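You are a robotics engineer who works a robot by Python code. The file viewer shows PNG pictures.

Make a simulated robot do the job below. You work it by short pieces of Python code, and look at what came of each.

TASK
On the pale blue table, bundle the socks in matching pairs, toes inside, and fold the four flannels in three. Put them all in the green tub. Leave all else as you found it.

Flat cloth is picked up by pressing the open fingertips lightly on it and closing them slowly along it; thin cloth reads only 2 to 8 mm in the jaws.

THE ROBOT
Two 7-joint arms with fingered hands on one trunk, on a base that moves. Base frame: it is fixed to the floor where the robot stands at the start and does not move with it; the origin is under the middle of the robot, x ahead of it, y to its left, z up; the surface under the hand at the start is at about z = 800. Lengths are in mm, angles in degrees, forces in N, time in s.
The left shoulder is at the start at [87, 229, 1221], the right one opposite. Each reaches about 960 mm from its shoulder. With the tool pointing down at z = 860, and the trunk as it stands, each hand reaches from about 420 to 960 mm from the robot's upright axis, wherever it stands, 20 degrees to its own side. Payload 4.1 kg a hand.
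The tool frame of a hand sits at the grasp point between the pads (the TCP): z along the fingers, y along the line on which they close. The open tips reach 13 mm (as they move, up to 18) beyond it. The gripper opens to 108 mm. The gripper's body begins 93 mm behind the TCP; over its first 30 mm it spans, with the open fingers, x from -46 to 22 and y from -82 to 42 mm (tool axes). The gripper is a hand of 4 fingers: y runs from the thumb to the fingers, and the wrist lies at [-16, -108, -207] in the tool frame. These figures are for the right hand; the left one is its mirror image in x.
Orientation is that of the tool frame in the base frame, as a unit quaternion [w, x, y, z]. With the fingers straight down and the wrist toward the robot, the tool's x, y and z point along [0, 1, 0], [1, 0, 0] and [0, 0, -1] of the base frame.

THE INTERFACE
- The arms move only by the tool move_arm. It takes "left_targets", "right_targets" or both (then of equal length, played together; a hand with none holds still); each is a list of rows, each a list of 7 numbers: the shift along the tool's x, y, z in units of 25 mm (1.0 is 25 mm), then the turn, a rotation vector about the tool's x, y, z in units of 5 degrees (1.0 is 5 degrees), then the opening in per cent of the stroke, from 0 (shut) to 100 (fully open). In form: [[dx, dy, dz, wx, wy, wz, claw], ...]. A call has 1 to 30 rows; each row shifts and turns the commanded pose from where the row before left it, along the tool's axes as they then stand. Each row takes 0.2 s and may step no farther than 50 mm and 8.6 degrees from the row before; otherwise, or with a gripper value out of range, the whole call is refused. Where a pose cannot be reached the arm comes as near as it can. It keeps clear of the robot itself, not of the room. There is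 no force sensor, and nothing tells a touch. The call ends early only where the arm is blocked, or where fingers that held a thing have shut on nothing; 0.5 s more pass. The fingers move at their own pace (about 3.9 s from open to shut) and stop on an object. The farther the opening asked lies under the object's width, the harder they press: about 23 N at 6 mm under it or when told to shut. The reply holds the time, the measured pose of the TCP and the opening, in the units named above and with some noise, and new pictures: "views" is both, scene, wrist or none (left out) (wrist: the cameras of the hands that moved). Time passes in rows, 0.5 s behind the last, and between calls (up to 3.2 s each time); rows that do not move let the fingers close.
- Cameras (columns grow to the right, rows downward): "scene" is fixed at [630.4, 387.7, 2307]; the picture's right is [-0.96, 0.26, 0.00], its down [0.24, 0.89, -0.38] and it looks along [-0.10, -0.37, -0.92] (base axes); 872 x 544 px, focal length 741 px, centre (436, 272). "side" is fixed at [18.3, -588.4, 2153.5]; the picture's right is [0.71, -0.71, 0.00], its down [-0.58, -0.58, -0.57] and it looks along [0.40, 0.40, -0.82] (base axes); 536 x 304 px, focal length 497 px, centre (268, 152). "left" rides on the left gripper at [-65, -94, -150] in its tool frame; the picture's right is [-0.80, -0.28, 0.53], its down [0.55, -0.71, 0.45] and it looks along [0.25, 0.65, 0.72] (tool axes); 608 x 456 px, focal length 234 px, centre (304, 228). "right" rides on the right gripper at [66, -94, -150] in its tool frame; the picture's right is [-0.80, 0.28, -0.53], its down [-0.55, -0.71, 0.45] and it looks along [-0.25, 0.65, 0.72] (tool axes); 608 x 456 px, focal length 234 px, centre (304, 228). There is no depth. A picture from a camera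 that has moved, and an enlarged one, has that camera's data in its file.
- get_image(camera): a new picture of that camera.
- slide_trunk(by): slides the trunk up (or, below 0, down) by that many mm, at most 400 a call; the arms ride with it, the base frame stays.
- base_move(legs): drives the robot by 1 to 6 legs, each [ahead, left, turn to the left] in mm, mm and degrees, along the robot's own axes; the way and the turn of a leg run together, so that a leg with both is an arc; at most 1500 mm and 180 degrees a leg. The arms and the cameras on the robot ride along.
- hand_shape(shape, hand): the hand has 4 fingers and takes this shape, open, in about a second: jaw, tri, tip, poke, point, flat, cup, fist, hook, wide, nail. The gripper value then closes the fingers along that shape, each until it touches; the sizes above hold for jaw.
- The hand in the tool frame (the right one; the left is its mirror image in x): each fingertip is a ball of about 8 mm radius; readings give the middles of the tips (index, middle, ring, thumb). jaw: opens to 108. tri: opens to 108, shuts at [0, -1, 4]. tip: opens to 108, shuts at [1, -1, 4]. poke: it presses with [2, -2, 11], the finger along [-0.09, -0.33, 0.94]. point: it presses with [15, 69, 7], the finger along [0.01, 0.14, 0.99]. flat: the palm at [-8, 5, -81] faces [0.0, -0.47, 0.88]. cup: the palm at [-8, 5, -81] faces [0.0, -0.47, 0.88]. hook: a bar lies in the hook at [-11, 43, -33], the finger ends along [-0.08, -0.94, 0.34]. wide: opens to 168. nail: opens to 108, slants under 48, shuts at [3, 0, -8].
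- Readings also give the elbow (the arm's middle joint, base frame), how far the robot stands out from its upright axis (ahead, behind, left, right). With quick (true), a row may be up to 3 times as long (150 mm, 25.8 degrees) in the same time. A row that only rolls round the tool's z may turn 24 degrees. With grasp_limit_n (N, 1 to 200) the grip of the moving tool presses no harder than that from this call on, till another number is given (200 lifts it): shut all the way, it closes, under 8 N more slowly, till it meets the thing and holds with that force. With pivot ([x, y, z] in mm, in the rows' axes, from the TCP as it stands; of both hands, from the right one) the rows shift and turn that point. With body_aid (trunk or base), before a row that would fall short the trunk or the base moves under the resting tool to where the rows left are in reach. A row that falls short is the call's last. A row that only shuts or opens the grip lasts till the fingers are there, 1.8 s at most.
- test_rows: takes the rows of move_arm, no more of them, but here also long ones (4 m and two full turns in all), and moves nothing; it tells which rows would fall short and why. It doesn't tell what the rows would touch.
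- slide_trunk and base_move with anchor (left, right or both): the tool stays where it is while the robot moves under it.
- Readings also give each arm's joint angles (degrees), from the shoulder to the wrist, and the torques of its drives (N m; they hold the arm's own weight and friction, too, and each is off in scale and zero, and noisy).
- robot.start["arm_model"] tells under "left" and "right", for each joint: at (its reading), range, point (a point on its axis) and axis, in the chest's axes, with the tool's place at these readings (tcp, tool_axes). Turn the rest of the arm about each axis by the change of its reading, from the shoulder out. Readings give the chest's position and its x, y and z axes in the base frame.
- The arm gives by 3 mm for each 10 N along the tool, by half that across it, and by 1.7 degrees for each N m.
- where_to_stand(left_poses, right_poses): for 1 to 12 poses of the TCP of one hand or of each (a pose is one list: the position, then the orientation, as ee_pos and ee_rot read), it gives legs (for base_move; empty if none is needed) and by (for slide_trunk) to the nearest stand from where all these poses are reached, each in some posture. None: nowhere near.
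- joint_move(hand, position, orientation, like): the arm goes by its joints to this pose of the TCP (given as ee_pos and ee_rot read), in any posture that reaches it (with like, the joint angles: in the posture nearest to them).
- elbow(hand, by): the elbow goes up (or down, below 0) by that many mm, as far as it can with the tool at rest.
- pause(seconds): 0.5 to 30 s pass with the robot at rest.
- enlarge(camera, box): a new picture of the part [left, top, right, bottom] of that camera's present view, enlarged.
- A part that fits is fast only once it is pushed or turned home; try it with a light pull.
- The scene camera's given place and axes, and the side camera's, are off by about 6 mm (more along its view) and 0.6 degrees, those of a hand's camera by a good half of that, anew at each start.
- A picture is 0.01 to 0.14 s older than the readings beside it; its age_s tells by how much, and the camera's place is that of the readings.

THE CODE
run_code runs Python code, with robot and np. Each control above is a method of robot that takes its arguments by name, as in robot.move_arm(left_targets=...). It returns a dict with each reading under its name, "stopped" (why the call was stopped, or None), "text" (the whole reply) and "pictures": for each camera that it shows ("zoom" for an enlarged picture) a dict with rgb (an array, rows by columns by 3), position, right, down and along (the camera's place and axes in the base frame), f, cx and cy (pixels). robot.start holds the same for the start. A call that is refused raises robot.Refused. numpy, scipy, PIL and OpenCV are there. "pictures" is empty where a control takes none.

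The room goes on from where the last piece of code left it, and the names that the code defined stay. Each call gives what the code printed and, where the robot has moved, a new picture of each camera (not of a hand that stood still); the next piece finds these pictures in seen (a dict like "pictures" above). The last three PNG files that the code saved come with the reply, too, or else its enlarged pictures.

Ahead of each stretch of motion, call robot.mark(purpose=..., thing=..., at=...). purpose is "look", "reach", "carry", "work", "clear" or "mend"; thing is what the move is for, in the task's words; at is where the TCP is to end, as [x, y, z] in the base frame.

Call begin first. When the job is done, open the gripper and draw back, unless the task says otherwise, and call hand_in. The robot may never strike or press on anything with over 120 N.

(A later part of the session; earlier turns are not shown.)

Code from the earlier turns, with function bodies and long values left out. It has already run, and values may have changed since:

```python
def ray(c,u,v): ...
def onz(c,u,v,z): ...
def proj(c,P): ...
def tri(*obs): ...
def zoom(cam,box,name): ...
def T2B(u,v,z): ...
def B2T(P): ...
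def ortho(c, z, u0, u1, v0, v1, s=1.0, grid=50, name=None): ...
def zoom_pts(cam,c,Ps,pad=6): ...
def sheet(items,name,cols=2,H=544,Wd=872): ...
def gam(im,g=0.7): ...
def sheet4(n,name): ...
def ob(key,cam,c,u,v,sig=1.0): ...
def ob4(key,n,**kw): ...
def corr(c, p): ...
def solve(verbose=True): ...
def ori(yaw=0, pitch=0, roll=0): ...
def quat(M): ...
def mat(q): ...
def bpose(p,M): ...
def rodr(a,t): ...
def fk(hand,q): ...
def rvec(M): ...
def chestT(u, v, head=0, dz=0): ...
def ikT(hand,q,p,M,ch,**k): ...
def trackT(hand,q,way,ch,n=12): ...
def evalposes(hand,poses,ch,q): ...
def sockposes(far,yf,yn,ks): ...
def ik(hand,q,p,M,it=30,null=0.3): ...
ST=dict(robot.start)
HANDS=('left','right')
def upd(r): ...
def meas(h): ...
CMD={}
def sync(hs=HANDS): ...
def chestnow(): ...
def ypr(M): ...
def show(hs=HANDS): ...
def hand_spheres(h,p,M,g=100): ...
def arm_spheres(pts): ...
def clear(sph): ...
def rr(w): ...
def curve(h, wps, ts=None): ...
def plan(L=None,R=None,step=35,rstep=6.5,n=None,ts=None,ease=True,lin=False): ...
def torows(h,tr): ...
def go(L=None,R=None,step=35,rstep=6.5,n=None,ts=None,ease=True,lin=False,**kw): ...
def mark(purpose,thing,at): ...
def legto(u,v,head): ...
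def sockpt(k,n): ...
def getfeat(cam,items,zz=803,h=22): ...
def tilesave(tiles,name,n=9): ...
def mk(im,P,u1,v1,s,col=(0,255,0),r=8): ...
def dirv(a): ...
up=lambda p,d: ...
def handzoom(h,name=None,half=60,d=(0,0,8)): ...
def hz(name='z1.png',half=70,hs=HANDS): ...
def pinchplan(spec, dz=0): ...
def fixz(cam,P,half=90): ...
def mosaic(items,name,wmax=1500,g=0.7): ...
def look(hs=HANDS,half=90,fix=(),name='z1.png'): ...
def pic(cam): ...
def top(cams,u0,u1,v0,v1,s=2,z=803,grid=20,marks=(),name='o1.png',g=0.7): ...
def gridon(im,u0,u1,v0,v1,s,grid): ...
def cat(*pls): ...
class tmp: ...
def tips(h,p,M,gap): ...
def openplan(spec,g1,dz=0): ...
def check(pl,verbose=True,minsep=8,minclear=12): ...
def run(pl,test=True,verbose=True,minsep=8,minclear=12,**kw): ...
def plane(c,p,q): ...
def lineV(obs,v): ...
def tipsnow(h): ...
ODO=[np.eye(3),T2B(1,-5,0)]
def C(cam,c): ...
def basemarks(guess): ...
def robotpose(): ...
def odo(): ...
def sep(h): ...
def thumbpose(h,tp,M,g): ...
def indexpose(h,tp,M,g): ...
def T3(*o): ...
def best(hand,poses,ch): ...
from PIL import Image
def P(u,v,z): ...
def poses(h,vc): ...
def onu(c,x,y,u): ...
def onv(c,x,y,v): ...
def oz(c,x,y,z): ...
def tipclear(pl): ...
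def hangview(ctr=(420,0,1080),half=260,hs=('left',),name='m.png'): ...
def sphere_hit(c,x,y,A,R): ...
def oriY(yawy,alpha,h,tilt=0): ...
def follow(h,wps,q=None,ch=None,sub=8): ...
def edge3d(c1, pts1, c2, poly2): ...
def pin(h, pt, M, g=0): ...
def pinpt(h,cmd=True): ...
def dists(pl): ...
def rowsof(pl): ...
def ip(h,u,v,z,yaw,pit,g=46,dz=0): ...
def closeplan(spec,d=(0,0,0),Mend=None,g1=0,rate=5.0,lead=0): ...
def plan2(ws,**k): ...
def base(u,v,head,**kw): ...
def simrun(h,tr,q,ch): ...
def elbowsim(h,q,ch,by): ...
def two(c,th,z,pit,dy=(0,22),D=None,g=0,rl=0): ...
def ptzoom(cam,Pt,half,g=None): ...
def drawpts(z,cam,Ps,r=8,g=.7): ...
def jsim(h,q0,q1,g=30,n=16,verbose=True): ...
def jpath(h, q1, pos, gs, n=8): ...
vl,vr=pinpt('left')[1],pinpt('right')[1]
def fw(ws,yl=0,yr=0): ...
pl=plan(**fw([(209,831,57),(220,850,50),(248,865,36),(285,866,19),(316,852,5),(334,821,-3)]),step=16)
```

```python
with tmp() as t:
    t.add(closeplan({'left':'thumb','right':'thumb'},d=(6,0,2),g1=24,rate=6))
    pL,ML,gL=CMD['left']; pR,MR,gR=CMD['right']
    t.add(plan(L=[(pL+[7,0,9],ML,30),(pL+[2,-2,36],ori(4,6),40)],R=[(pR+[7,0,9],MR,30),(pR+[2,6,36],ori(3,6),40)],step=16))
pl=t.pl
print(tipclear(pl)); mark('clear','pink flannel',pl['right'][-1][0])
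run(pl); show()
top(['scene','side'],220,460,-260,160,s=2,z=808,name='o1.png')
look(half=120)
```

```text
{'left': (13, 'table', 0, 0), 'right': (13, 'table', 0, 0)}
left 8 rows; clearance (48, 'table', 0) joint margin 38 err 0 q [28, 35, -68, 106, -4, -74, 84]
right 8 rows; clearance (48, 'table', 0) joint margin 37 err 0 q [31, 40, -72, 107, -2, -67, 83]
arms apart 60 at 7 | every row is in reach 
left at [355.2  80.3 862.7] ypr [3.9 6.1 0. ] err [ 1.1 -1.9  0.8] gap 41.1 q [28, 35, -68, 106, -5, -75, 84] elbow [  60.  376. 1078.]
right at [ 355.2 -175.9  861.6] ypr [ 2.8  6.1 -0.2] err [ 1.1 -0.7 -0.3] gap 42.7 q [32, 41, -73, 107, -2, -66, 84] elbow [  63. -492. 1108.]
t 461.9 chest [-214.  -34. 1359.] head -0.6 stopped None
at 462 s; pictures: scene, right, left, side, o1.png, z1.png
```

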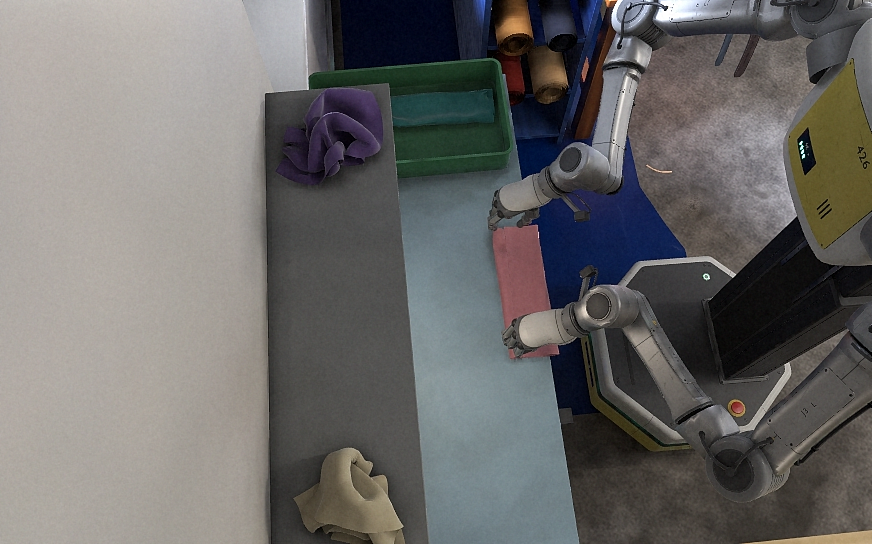

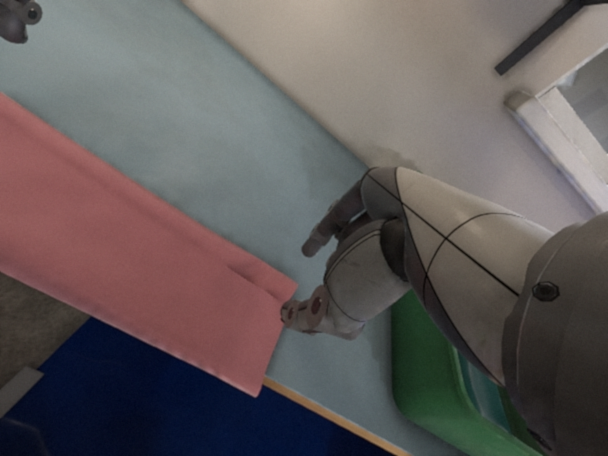

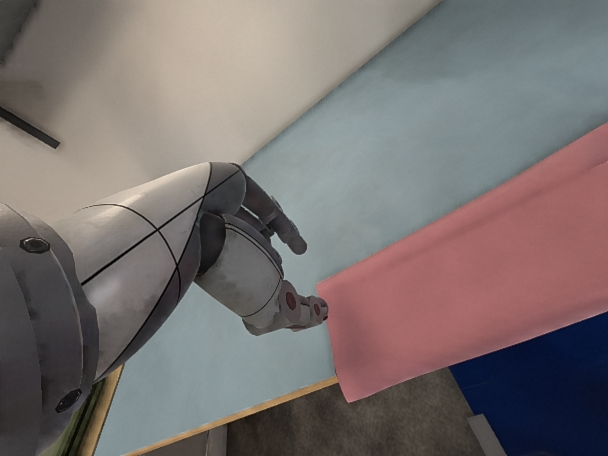

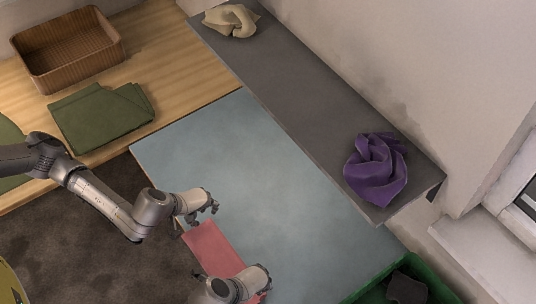

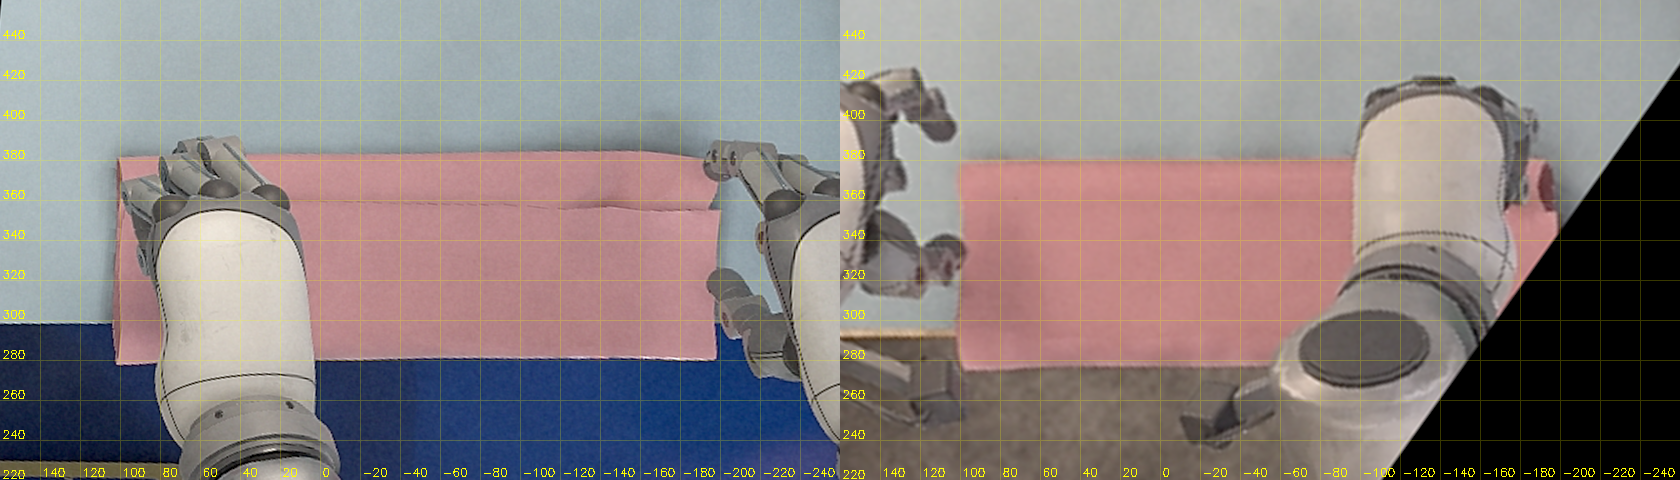

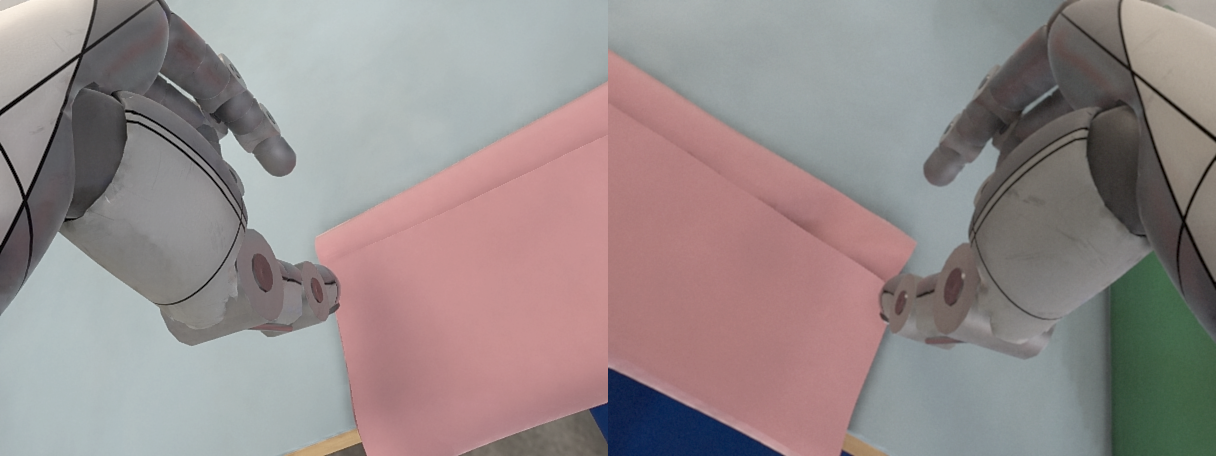

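```python
L=[ip('left',345,76,868,14,24,48),ip('left',300,72,856,26,44,48),ip('left',297,71,830,30,50,48),ip('left',301,71,809,30,50,48)]
R=[ip('right',345,-160,868,10,24,48),ip('right',300,-140,856,19,44,48),ip('right',297,-137,830,22,50,48),ip('right',301,-137,809,22,50,48)]
pl=plan(L=L,R=R,step=26)
for h in pl: print([tips(h,p,M,52)[1].round().astype(int).tolist() for p,M,g in pl[h]])
mark('reach','pink flannel',pl['right'][-1][0])
run(pl); show()
print(tipsnow('left')[[0,3]].round(1),tipsnow('right')[[0,3]].round(1))
top(['scene','side'],220,460,-260,160,s=2,z=808,name='o1.png')
look(half=60)
```

```text
[[316, 79, 854], [306, 74, 851], [296, 69, 847], [286, 64, 842], [276, 61, 837], [265, 58, 831], [257, 55, 822], [254, 53, 811], [256, 51, 787], [259, 51, 767], [261, 51, 758]]
[[316, -178, 854], [307, -177, 851], [296, -176, 847], [286, -174, 842], [276, -171, 837], [265, -167, 831], [257, -162, 822], [254, -159, 811], [256, -156, 787], [258, -156, 767], [261, -156, 758]]
left 11 rows; clearance (34, 'table', 10) joint margin 19 err 0 q [11, 9, -72, 62, -68, -94, 123]
right 11 rows; clearance (30, 'table', 10) joint margin 25 err 0 q [15, 36, -75, 75, -100, -51, 147]
arms apart 27 at 6 | every row is in reach 
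left at [279.7  57.8 786.8] ypr [29.9 50.2 -0.1] err [ 0.9 -1.9  1.2] gap 51.2 q [15, 10, -80, 62, -60, -100, 125] elbow [-28. 229. 992.]
right at [ 279.  -148.   785.6] ypr [21.9 50.  -0.1] err [ 0.6 -0.5  0. ] gap 52.4 q [17, 37, -79, 74, -97, -54, 147] elbow [ -27. -480. 1051.]
t 464.6 chest [-216.  -35. 1359.] head -0.6 stopped None
[[301.4  70.  809.8]
 [261.7  51.4 758.9]] [[ 301.6 -139.   808. ]
 [ 262.1 -158.1  757.4]]
at 465 s; pictures: scene, right, left, side, o1.png, z1.png
```

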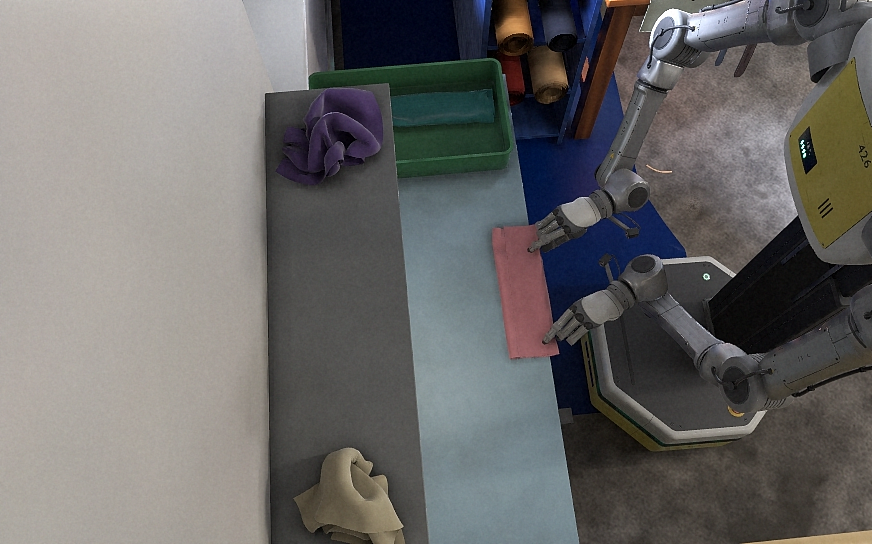

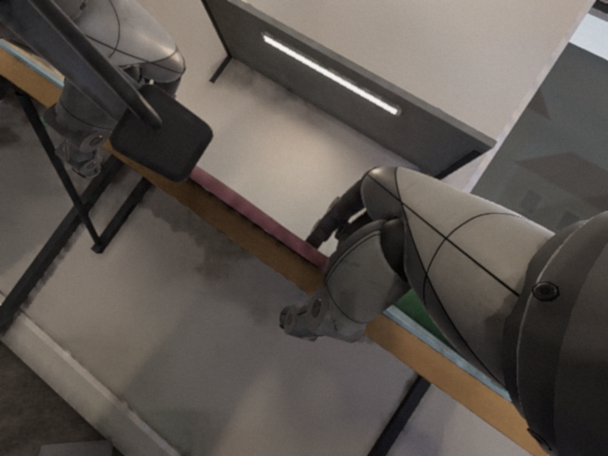

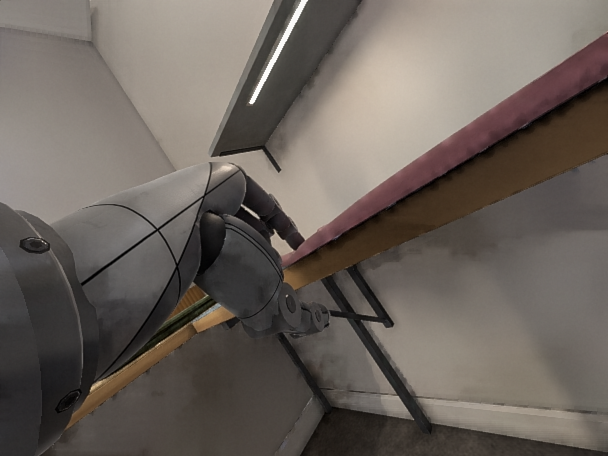

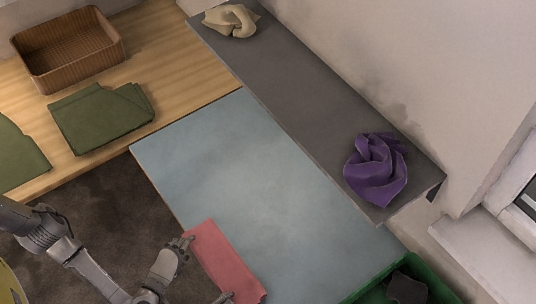

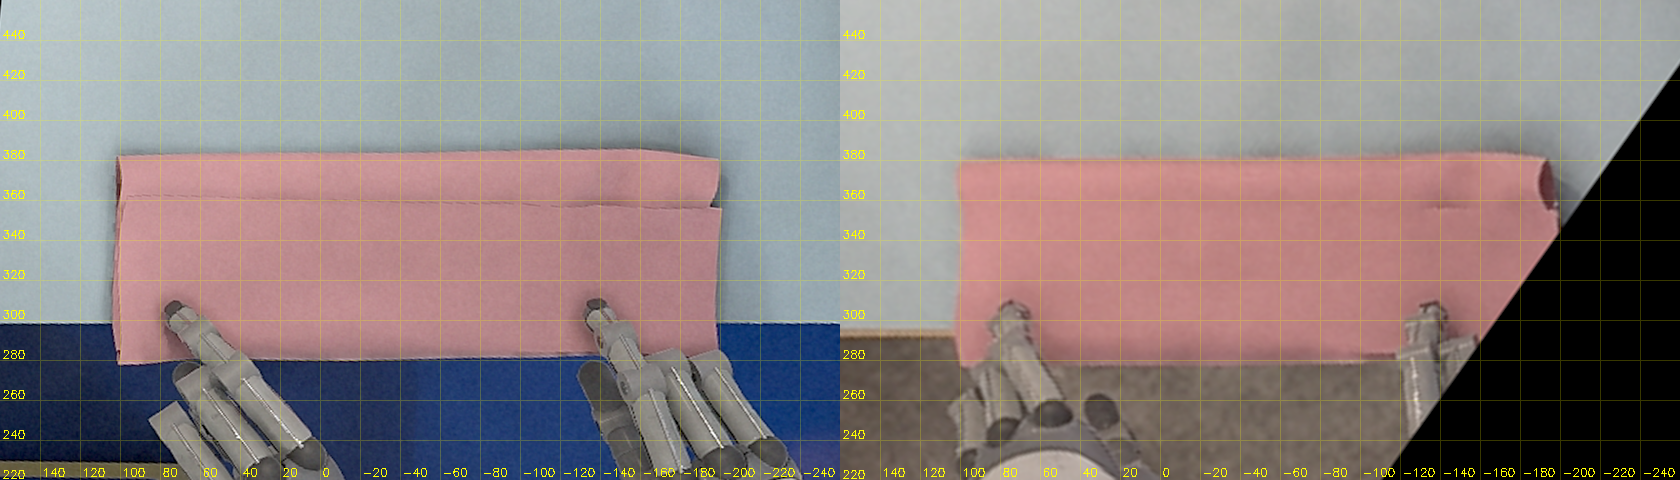

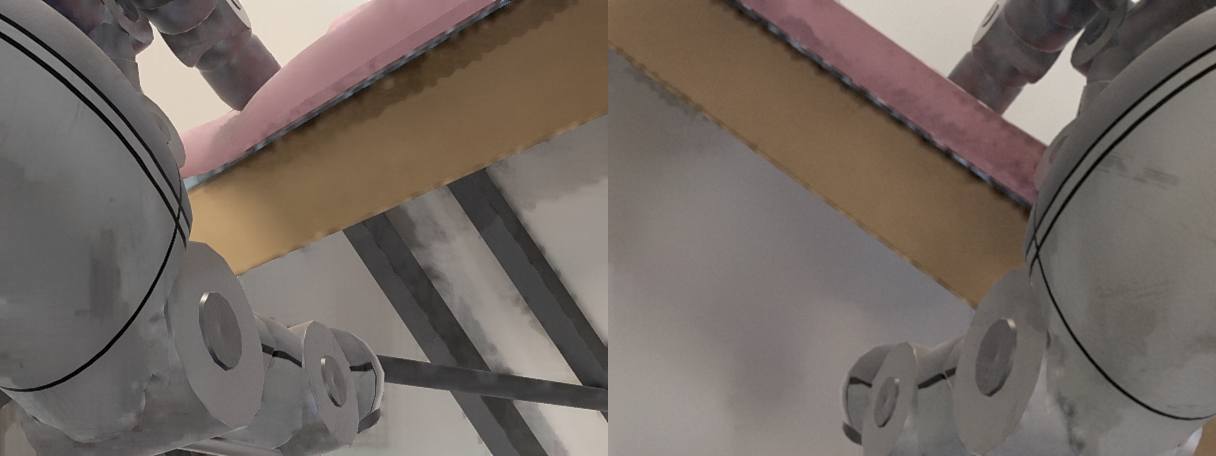

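```python
pl=closeplan({'left':'index','right':'index'},d={'left':(-3,0,0.5),'right':(-3,0,1.2)},lead=1)
run(pl,verbose=False,grasp_limit_n=10); show()
print(tipsnow('left')[[0,3]].round(1),tipsnow('right')[[0,3]].round(1),sep('left'),sep('right'))
top(['scene','side'],220,460,-260,160,s=2,z=808,name='o1.png')
look(half=45)
```

```text
left at [290.8  65.6 806.6] ypr [29.9 50.2 -0.1] err [ 1.1 -2.1  1.4] gap 0.0 q [16, 12, -79, 67, -60, -99, 122] elbow [-21. 244. 995.]
right at [ 290.7 -142.   806.4] ypr [21.8 49.9 -0.1] err [ 0.4 -0.5  0.5] gap 0.0 q [17, 38, -77, 78, -94, -52, 144] elbow [ -23. -484. 1056.]
t 467.2 chest [-216.  -35. 1359.] head -0.6 stopped None
[[300.2  70.  809.5]
 [288.7  63.8 795.7]] [[ 300.7 -136.5  809.6]
 [ 289.2 -141.3  796.9]] 18.9 17.8
at 467 s; pictures: scene, right, left, side, o1.png, z1.png
```

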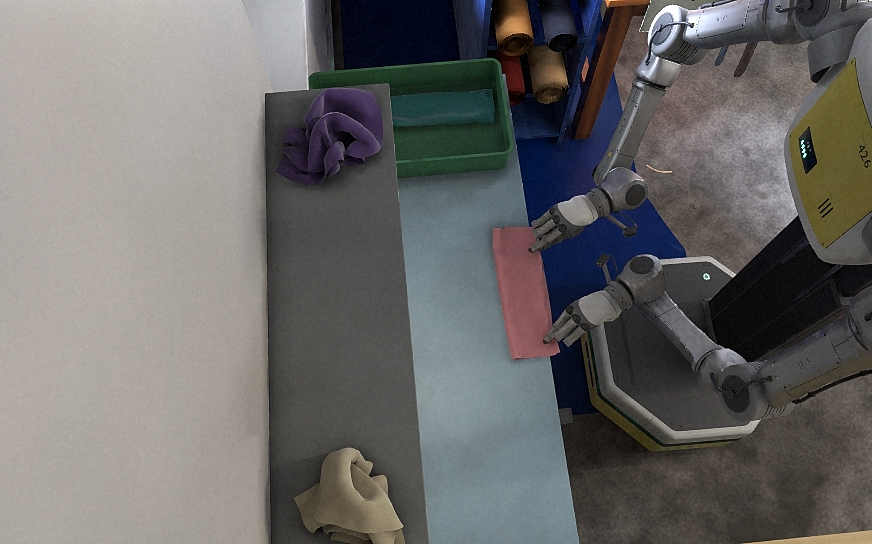

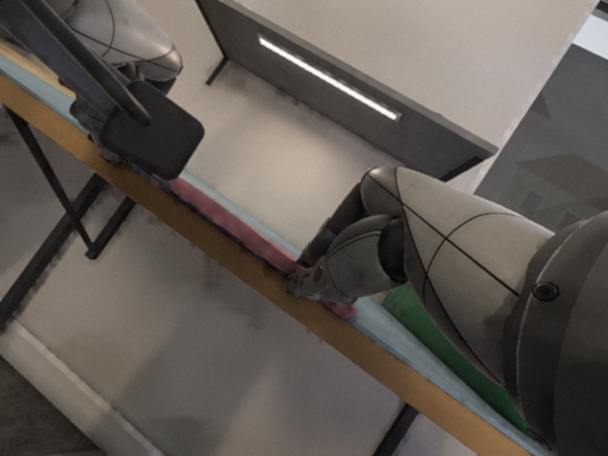

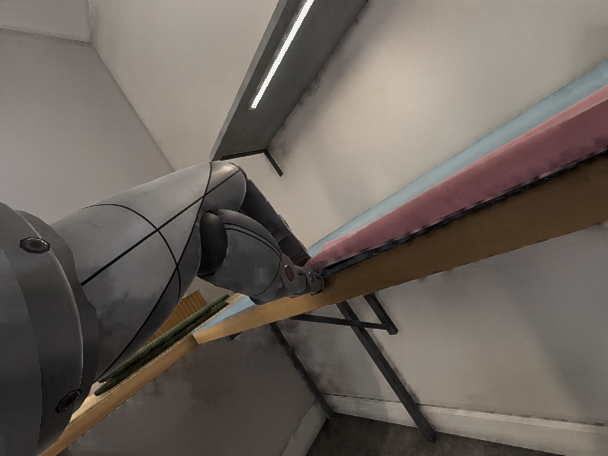

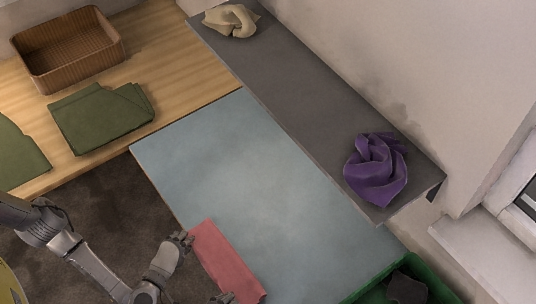

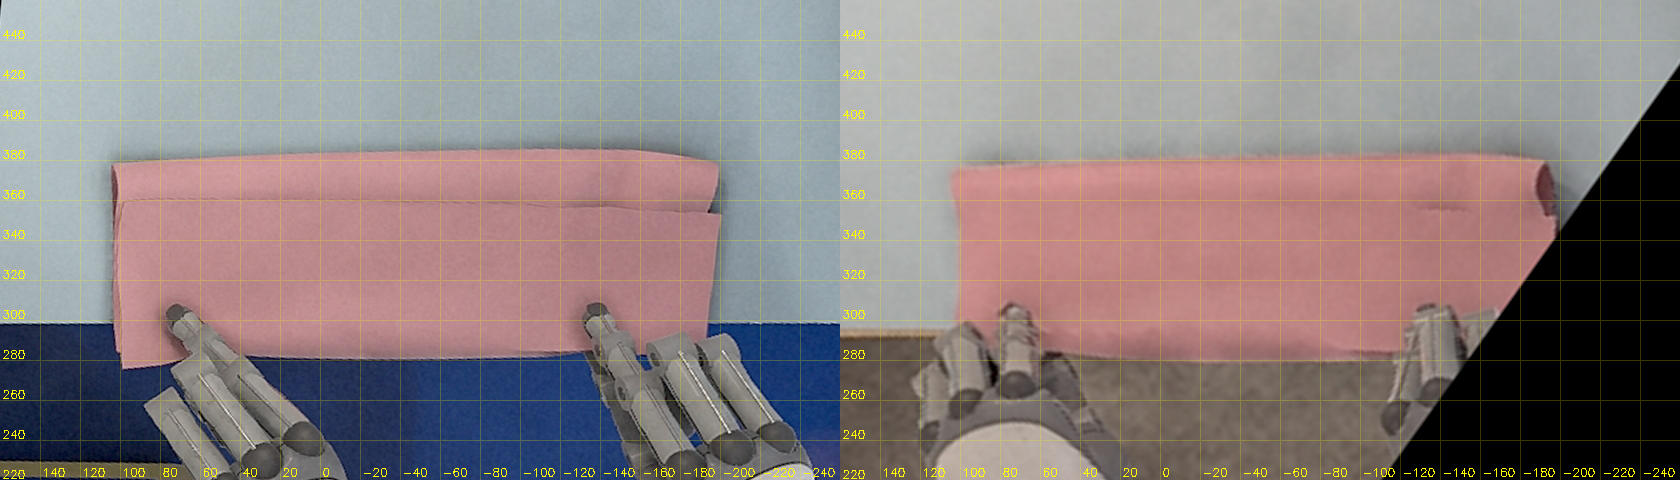

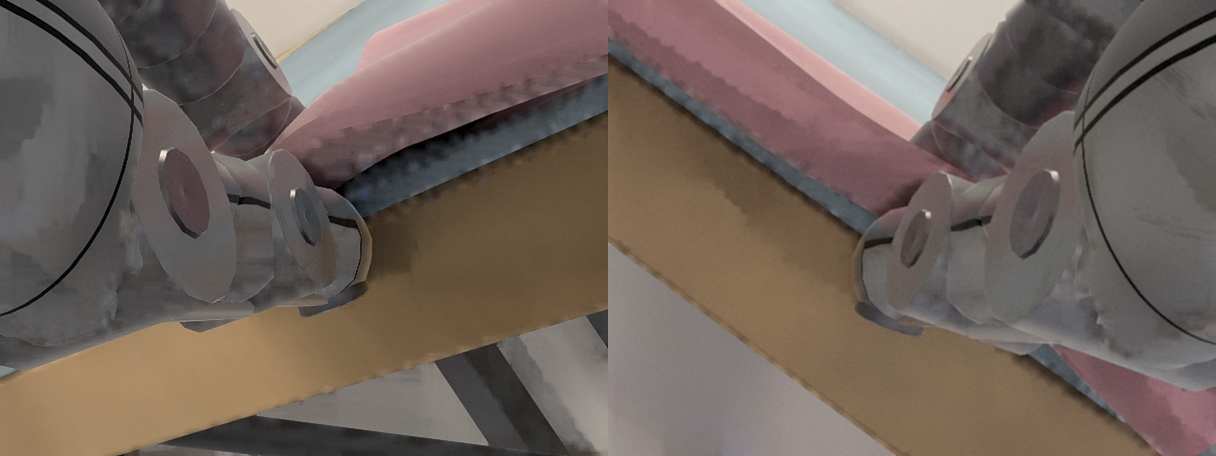

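```python
a,b=pinpt('left'),pinpt('right'); DD=float(np.linalg.norm(a-b)); c0=(a+b)/2; print(a,b,DD)
def lay(dv,z0=825,pe=2): return [two((440,-545+dv),-78,975,20,dy=(28,24),rl=10),two((500,-556+dv),-90,940,16,dy=(28,24),rl=10),two((500,-558+dv),-90,z0+65,12,dy=(28,24),rl=10),two((500,-535+dv),-90,z0+25,7,dy=(28,24),rl=10),two((500,-508+dv),-90,z0,pe,dy=(28,24),rl=10)]
lift=[two((c0[0]-1,c0[1]),0,810,50,dy=(30,22)),two((318,-38),-2,865,42,dy=(30,22)),two((365,-42),-10,935,32,dy=(29,23),rl=5),two((400,-46),-18,975,26,dy=(28,24),rl=10)]
plift=plan2(lift,step=28); print(dists(plift),tipclear(plift)); check(plift)
ch=chestnow(); qs={h:np.array(simrun(h,plift[h],np.array(ST[h+'_joint angles']),ch)[4],float) for h in HANDS}
def trybase(bu,bv,bh,ws,cmd,qs,ch):
    ch2=chestT(bu,bv,bh,ch[0][2]-1188.6); A=ch2[1]@ch[1].T
    old={h:CMD[h] for h in HANDS}
    for h in HANDS: CMD[h]=[A@(cmd[h][0]-ch[0])+ch2[0],A@cmd[h][1],0]
    print('base',bu,bv,bh,'after',[pinpt(h).round().tolist() for h in HANDS])
    try:
        pl=plan2(ws,step=28)
        for h in HANDS: print('  ',h,len(pl[h]),simrun(h,pl[h],qs[h],ch2),min((round(clear(hand_spheres(h,*x))[0]),clear(hand_spheres(h,*x))[1],i) for i,x in enumerate(pl[h])))
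        print('  ',tipclear(pl),min(dists(pl)),max(dists(pl)))
    finally:
        for h in HANDS: CMD[h]=old[h]
for b_ in ((-105,-20,-42),(-105,-60,-40),(-125,-34,-40),(-140,-34,-38)):
    trybase(*b_,lay(104),{h:plift[h][-1] for h in HANDS},qs,ch)
```

```text
[292.56011128  68.08594222 802.92699382] [ 292.35456122 -139.4926177   803.62699382] 207.57984196471136
[208, 208, 208, 208, 208, 208, 208, 207, 207, 208] {'left': (4, 'table', 0, 1), 'right': (4, 'table', 0, 1)}
left 10 rows; clearance (44, 'table', 0) joint margin 16 err 0 q [29, 18, -55, 98, -29, -87, 71]
right 10 rows; clearance (43, 'table', 0) joint margin 28 err 0 q [27, 38, -66, 116, -22, -70, 80]
arms apart 26 at 9 | every row is in reach 
base -105 -20 -42 after [[445.0, -377.0, 974.0], [266.0, -483.0, 973.0]]
   left 13 ((42, 'shelf', 6), 31, 0, [399.0, -15.0, 1133.0], [46, 26, -63, 57, 26, -38, 36]) (20, 'tubL', 12)
   right 13 ((93, 'tubN', 12), 22, 0, [1.0, -357.0, 1053.0], [36, -1, -59, 65, -9, -83, 91]) (20, 'tubL', 12)
   {'left': (18, 'table', 12, 0), 'right': (18, 'table', 12, 0)} 207 208
base -105 -60 -40 after [[457.0, -398.0, 974.0], [282.0, -509.0, 973.0]]
   left 13 ((40, 'shelf', 6), 31, 0, [404.0, -12.0, 1130.0], [44, 29, -63, 64, 24, -39, 36]) (20, 'tubL', 12)
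   right 13 ((93, 'tubN', 12), 18, 0, [4.0, -375.0, 1043.0], [33, -3, -59, 67, -13, -86, 92]) (20, 'tubL', 12)
   {'left': (18, 'table', 12, 0), 'right': (18, 'table', 12, 0)} 206 208
base -125 -34 -40 after [[437.0, -372.0, 974.0], [262.0, -483.0, 973.0]]
   left 14 ((40, 'shelf', 7), 30, 0, [379.0, -27.0, 1141.0], [48, 24, -65, 53, 30, -35, 32]) (20, 'tubL', 13)
   right 14 ((93, 'tubN', 13), 20, 0, [2.0, -361.0, 1058.0], [37, -3, -58, 62, -9, -83, 92]) (20, 'tubL', 13)
   {'left': (18, 'table', 13, 0), 'right': (18, 'table', 13, 0)} 207 208
base -140 -34 -38 after [[433.0, -352.0, 974.0], [262.0, -470.0, 973.0]]
   left 14 ((41, 'shelf', 7), 30, 0, [356.0, -44.0, 1152.0], [52, 21, -68, 45, 36, -31, 27]) (20, 'tubL', 13)
   right 14 ((93, 'tubN', 13), 21, 0, [3.0, -362.0, 1063.0], [38, -2, -57, 60, -8, -82, 93]) (20, 'tubL', 13)
   {'left': (18, 'table', 13, 0), 'right': (18, 'table', 13, 0)} 206 208
at 467 s; pictures: scene, side
```

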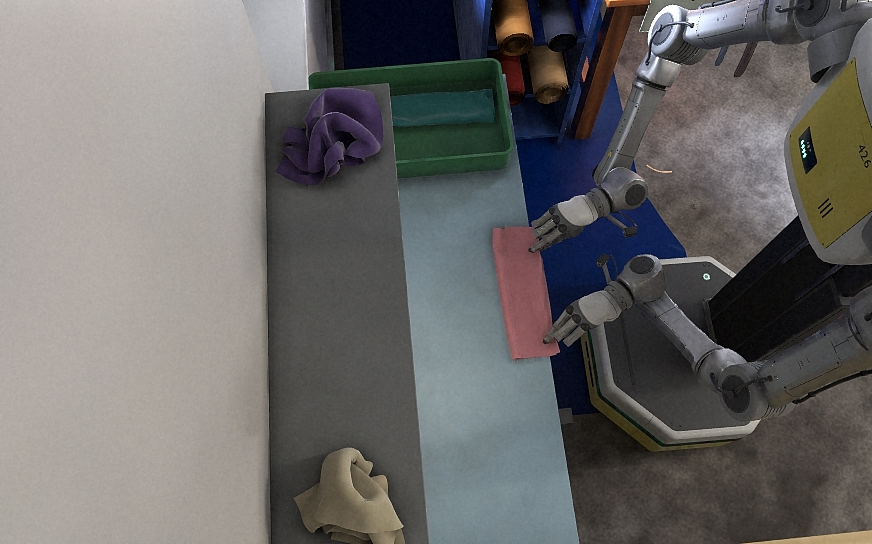

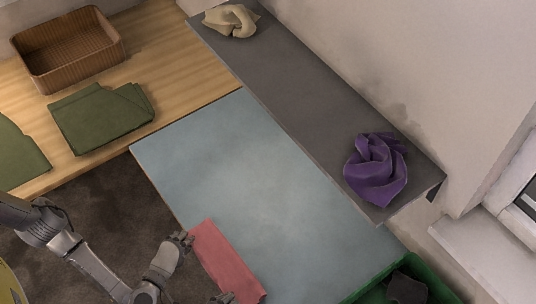

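```python
lift=[two((c0[0]-2,c0[1]),0,811,50,dy=(30,22)),two((318,-38),-2,868,42,dy=(30,22)),two((365,-42),-10,942,32,dy=(29,23),rl=5),two((405,-46),-18,990,26,dy=(28,24),rl=10)]
plift=plan2(lift,step=28)
mark('carry','pink flannel',(396,-404,825))
run(plift,verbose=False); show(); print(sep('left'),sep('right'))
cs=hangview(ctr=(420,-46,940),half=150,hs=('left','right'))
```

```text
left at [437.4  51.3 993.6] ypr [14.3 26.7  8. ] err [ 2.  -1.6  0.3] gap 0.0 q [35, 22, -62, 100, -22, -92, 76] elbow [ 108.  290. 1073.]
right at [ 372.1 -145.7  992.1] ypr [ 6.1 26.2 -0.3] err [ 0.6  0.3 -1. ] gap 0.0 q [30, 41, -68, 118, -20, -71, 83] elbow [  58. -494. 1107.]
t 470.9 chest [-214.  -34. 1359.] head -0.6 stopped None
15.9 16.0
[(0, 0), (872, 0), (0, 544), (608, 544)]
at 471 s; pictures: scene, right, left, side, m.png
```

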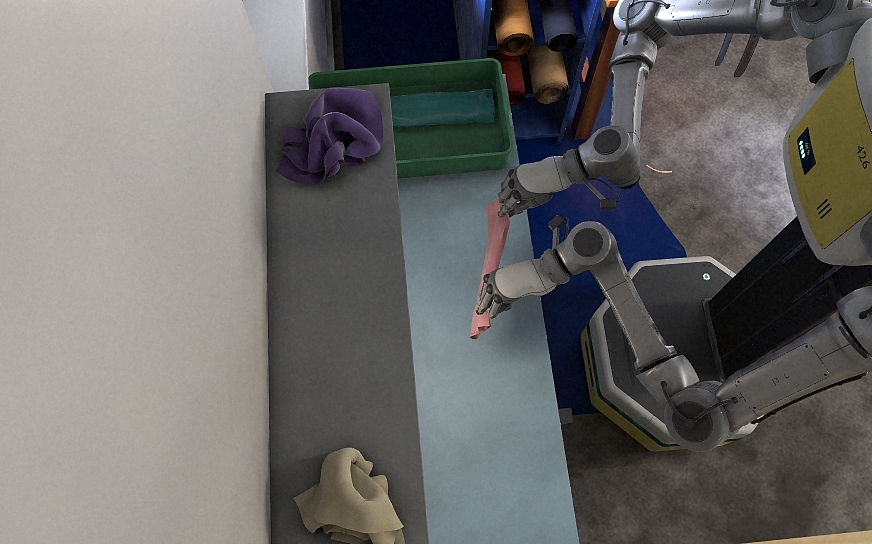

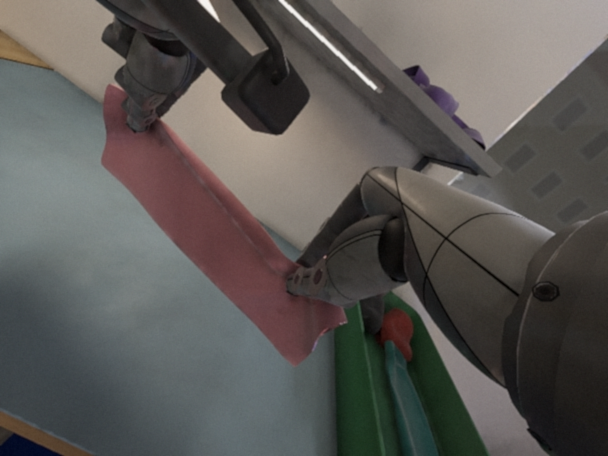

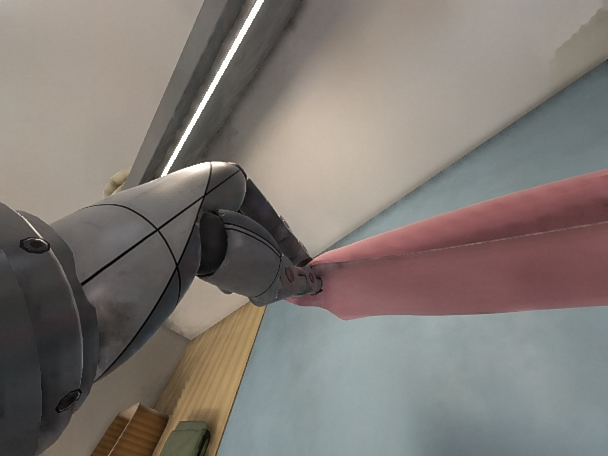

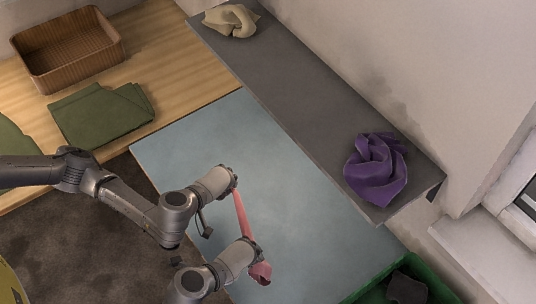

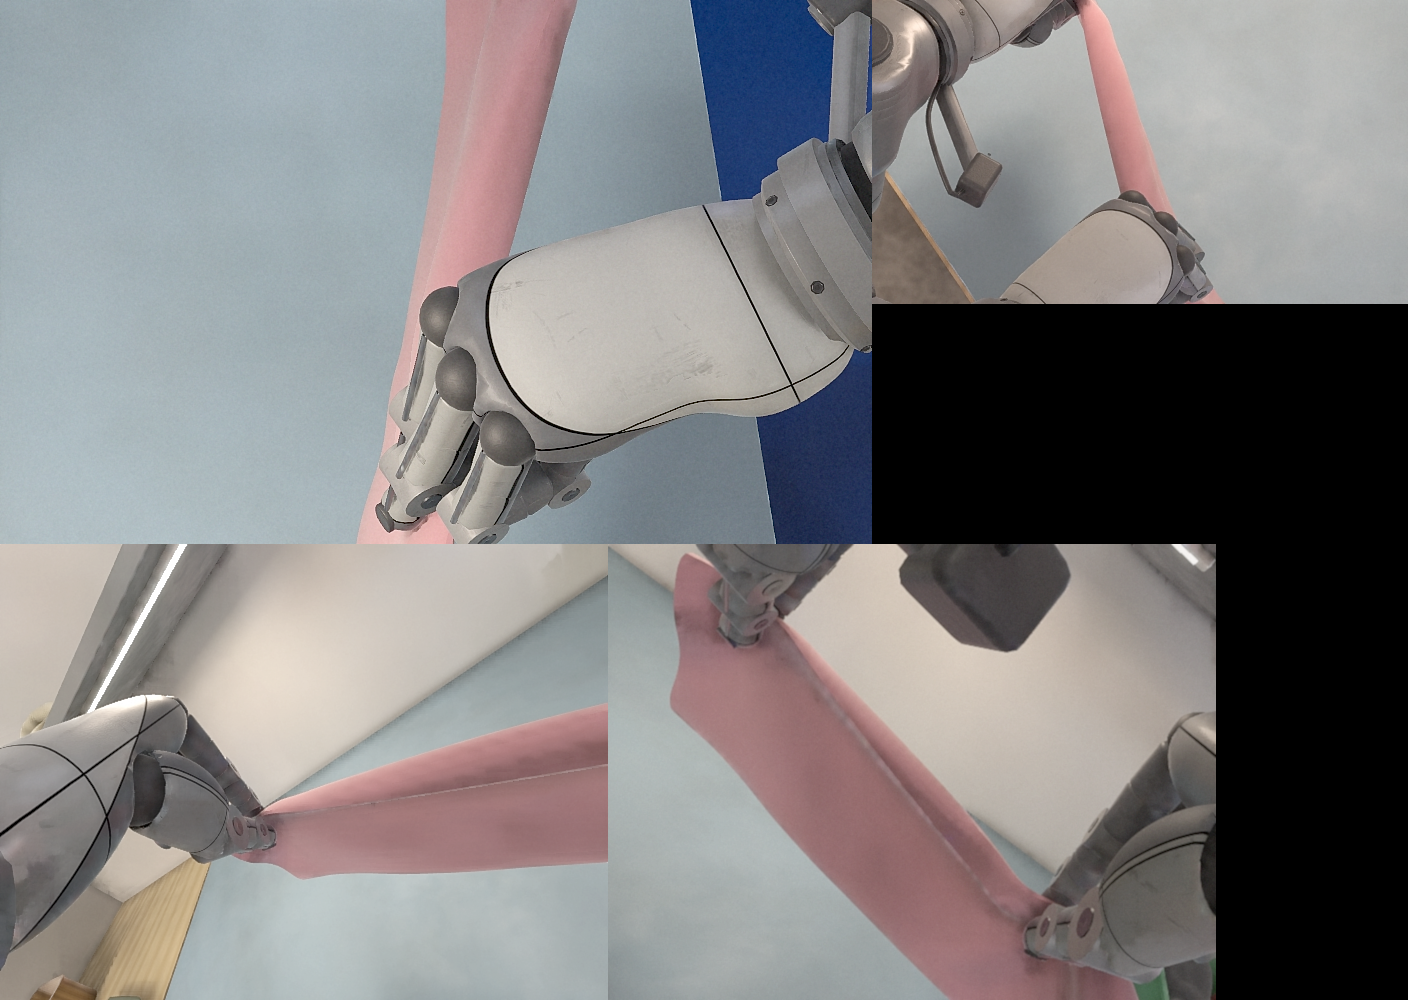

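```python
it=[fixz('side',(360,-190,950),70),fixz('scene',(450,75,950),60),ptzoom('right',(420,-10,975),60),ptzoom('right',(365,-190,960),60)]
print(mosaic(it,'m.png',wmax=1500))
```

```text
[(0, 0), (536, 0), (0, 544), (608, 544)]
at 471 s; pictures: m.png
```

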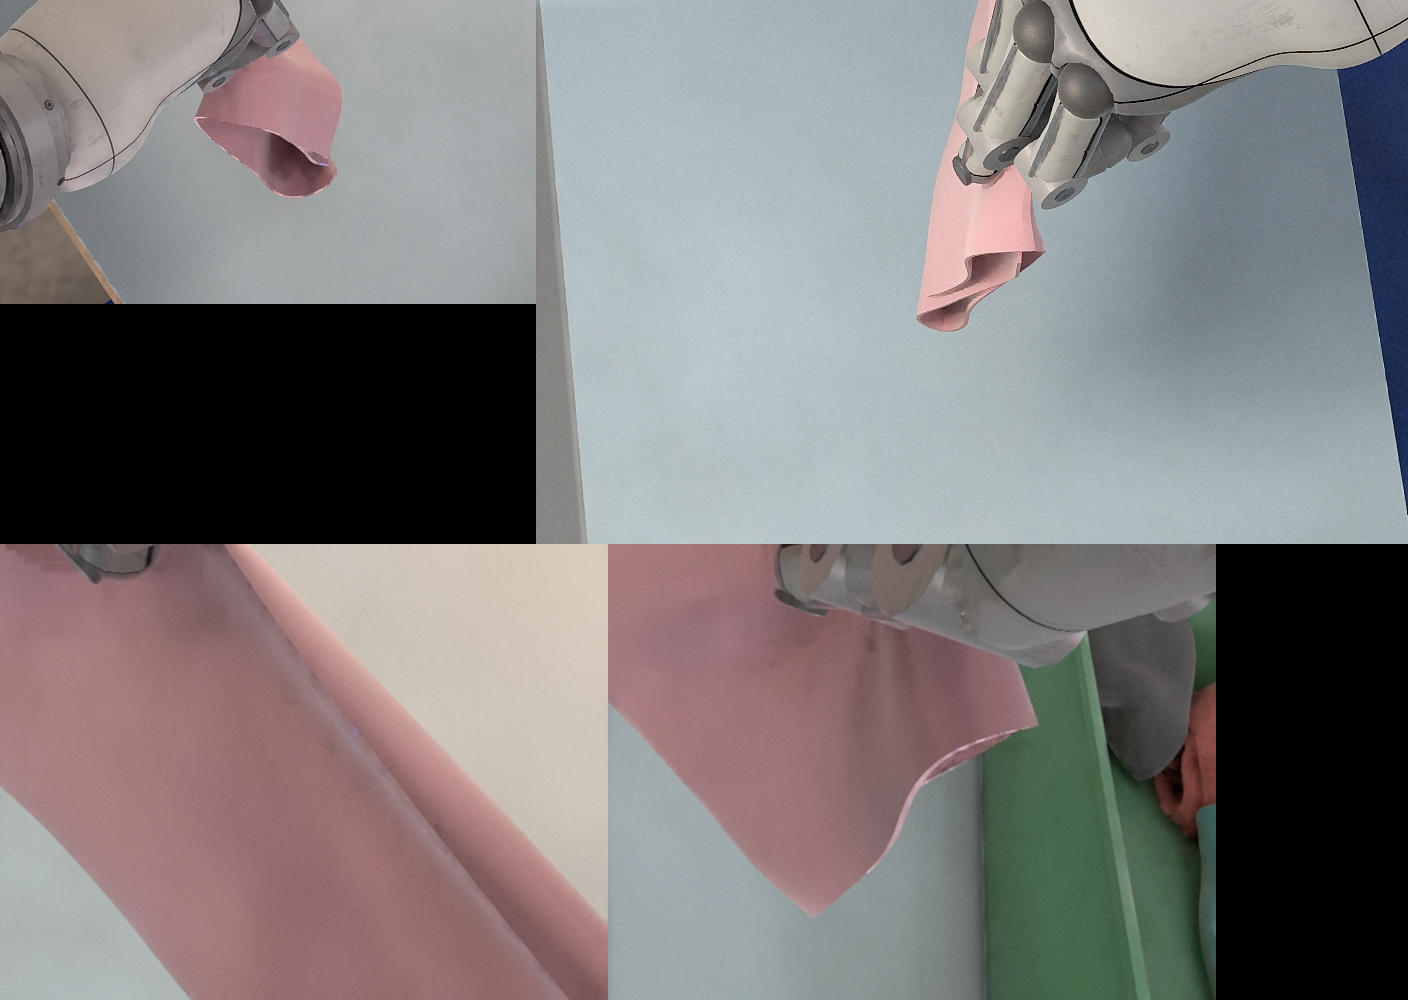

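```python
base(-115,-34,-40)
print(sep('left'),sep('right'),pinpt('left'),pinpt('right'))
old=[ODO[0].copy(),ODO[1].copy()]
z=fixz('scene',(380,-430,950),200); z2=fixz('scene',pinpt('left'),50); z3=fixz('scene',pinpt('right'),50)
Image.fromarray(drawpts(z2,'scene',tipsnow('left'))).save('a.png'); Image.fromarray(drawpts(z3,'scene',tipsnow('right'))).save('b.png')
```

```text
left at [ 441.4 -375.9  994.5] ypr [-25.4  26.8   8.1] err [0. 0. 0.] gap 0.0 q [35, 22, -62, 100, -22, -92, 77] elbow [ 343.   21. 1074.]
right at [ 265.1 -485.8  992.7] ypr [-33.6  26.2  -0.3] err [0. 0. 0.] gap 0.0 q [31, 40, -68, 117, -20, -71, 82] elbow [-194. -551. 1106.]
t 474.0 chest [-121.  -26. 1359.] head -40.3 stopped None
16.1 16.0 [ 442.5667519  -377.13646264  991.23281185] [ 266.94477231 -485.72500232  989.55464523]
at 474 s; pictures: scene, right, left, side, a.png, b.png
```

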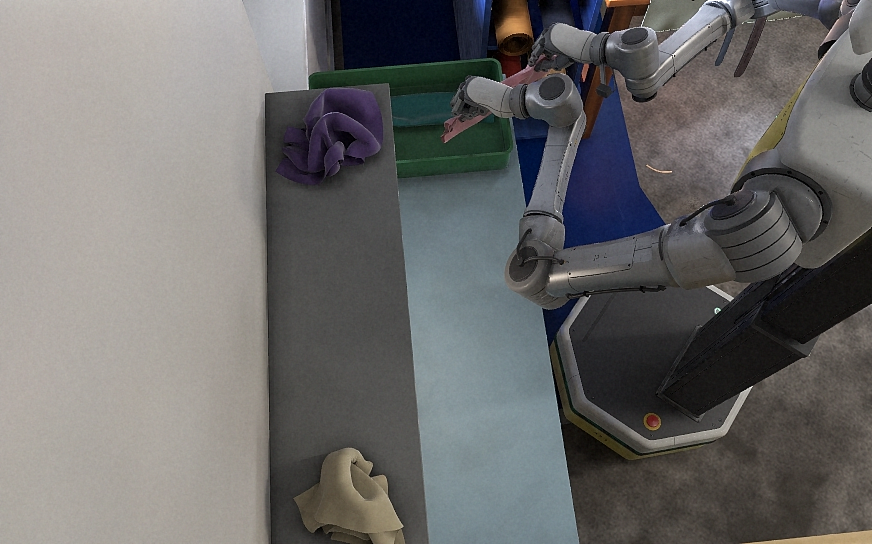

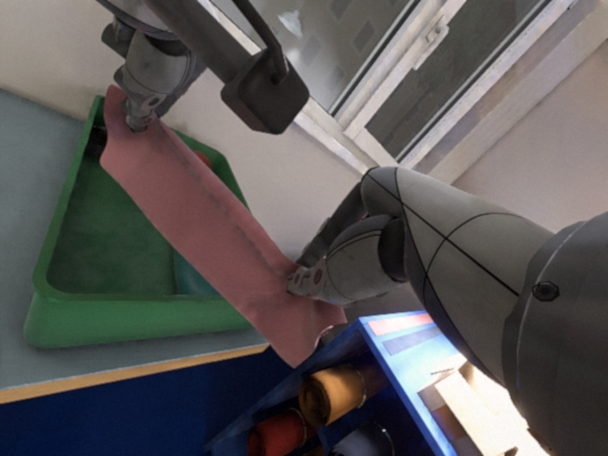

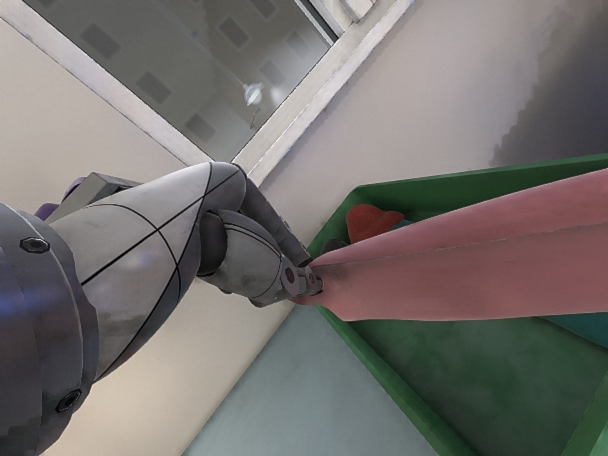

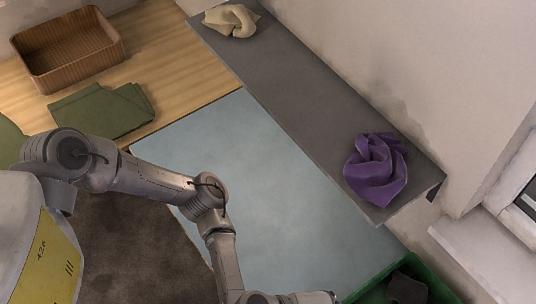

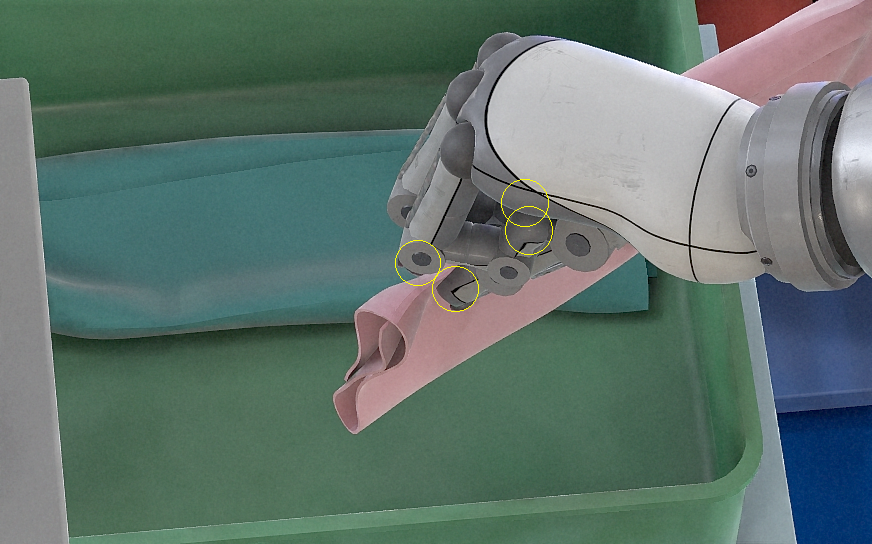

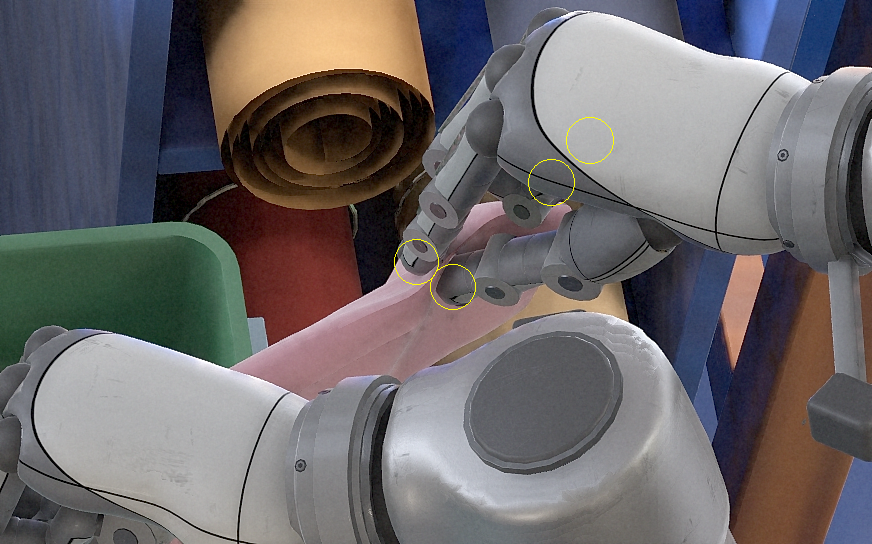

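```python
a,b=pinpt('left'),pinpt('right'); DD=207.5
pl=plan2([two((430,-444),-76,986,21,dy=(28,24),rl=10),two((500,-452),-90,975,16,dy=(28,24),rl=10)],step=30)
print(dists(pl)); run(pl); show()
top(['scene'],300,700,-620,-320,s=2,z=885,name='o1.png')
it=[pic('left'),pic('right')]
z=fixz('side',(600,-440,880),120); mosaic([z,ptzoom('right',(380,-450,880),130),ptzoom('left',(620,-450,880),130)],'m.png',wmax=1800)
```

```text
[207, 207, 207, 207, 208, 208, 208, 208]
left 8 rows; clearance (20, 'shelf', 7) joint margin 27 err 0 q [52, 34, -63, 73, 17, -39, 49]
right 8 rows; clearance (123, 'tubN', 5) joint margin 17 err 0 q [43, 6, -60, 82, -13, -98, 89]
arms apart 25 at 0 | every row is in reach 
left at [ 603.8 -450.4  978.3] ypr [-59.4  16.5   9. ] err [ 0.1  0.5 -0.2] gap 0.0 q [52, 33, -63, 74, 17, -40, 49] elbow [ 427.    6. 1177.]
right at [ 396.3 -451.   978.1] ypr [-66.4  16.1  -0.1] err [ 1.5  0.5 -0.3] gap 0.0 q [44, 7, -61, 83, -12, -99, 90] elbow [   8. -428. 1089.]
t 476.1 chest [-119.  -26. 1360.] head -40.3 stopped None
at 477 s; pictures: scene, right, left, side, o1.png, m.png
```

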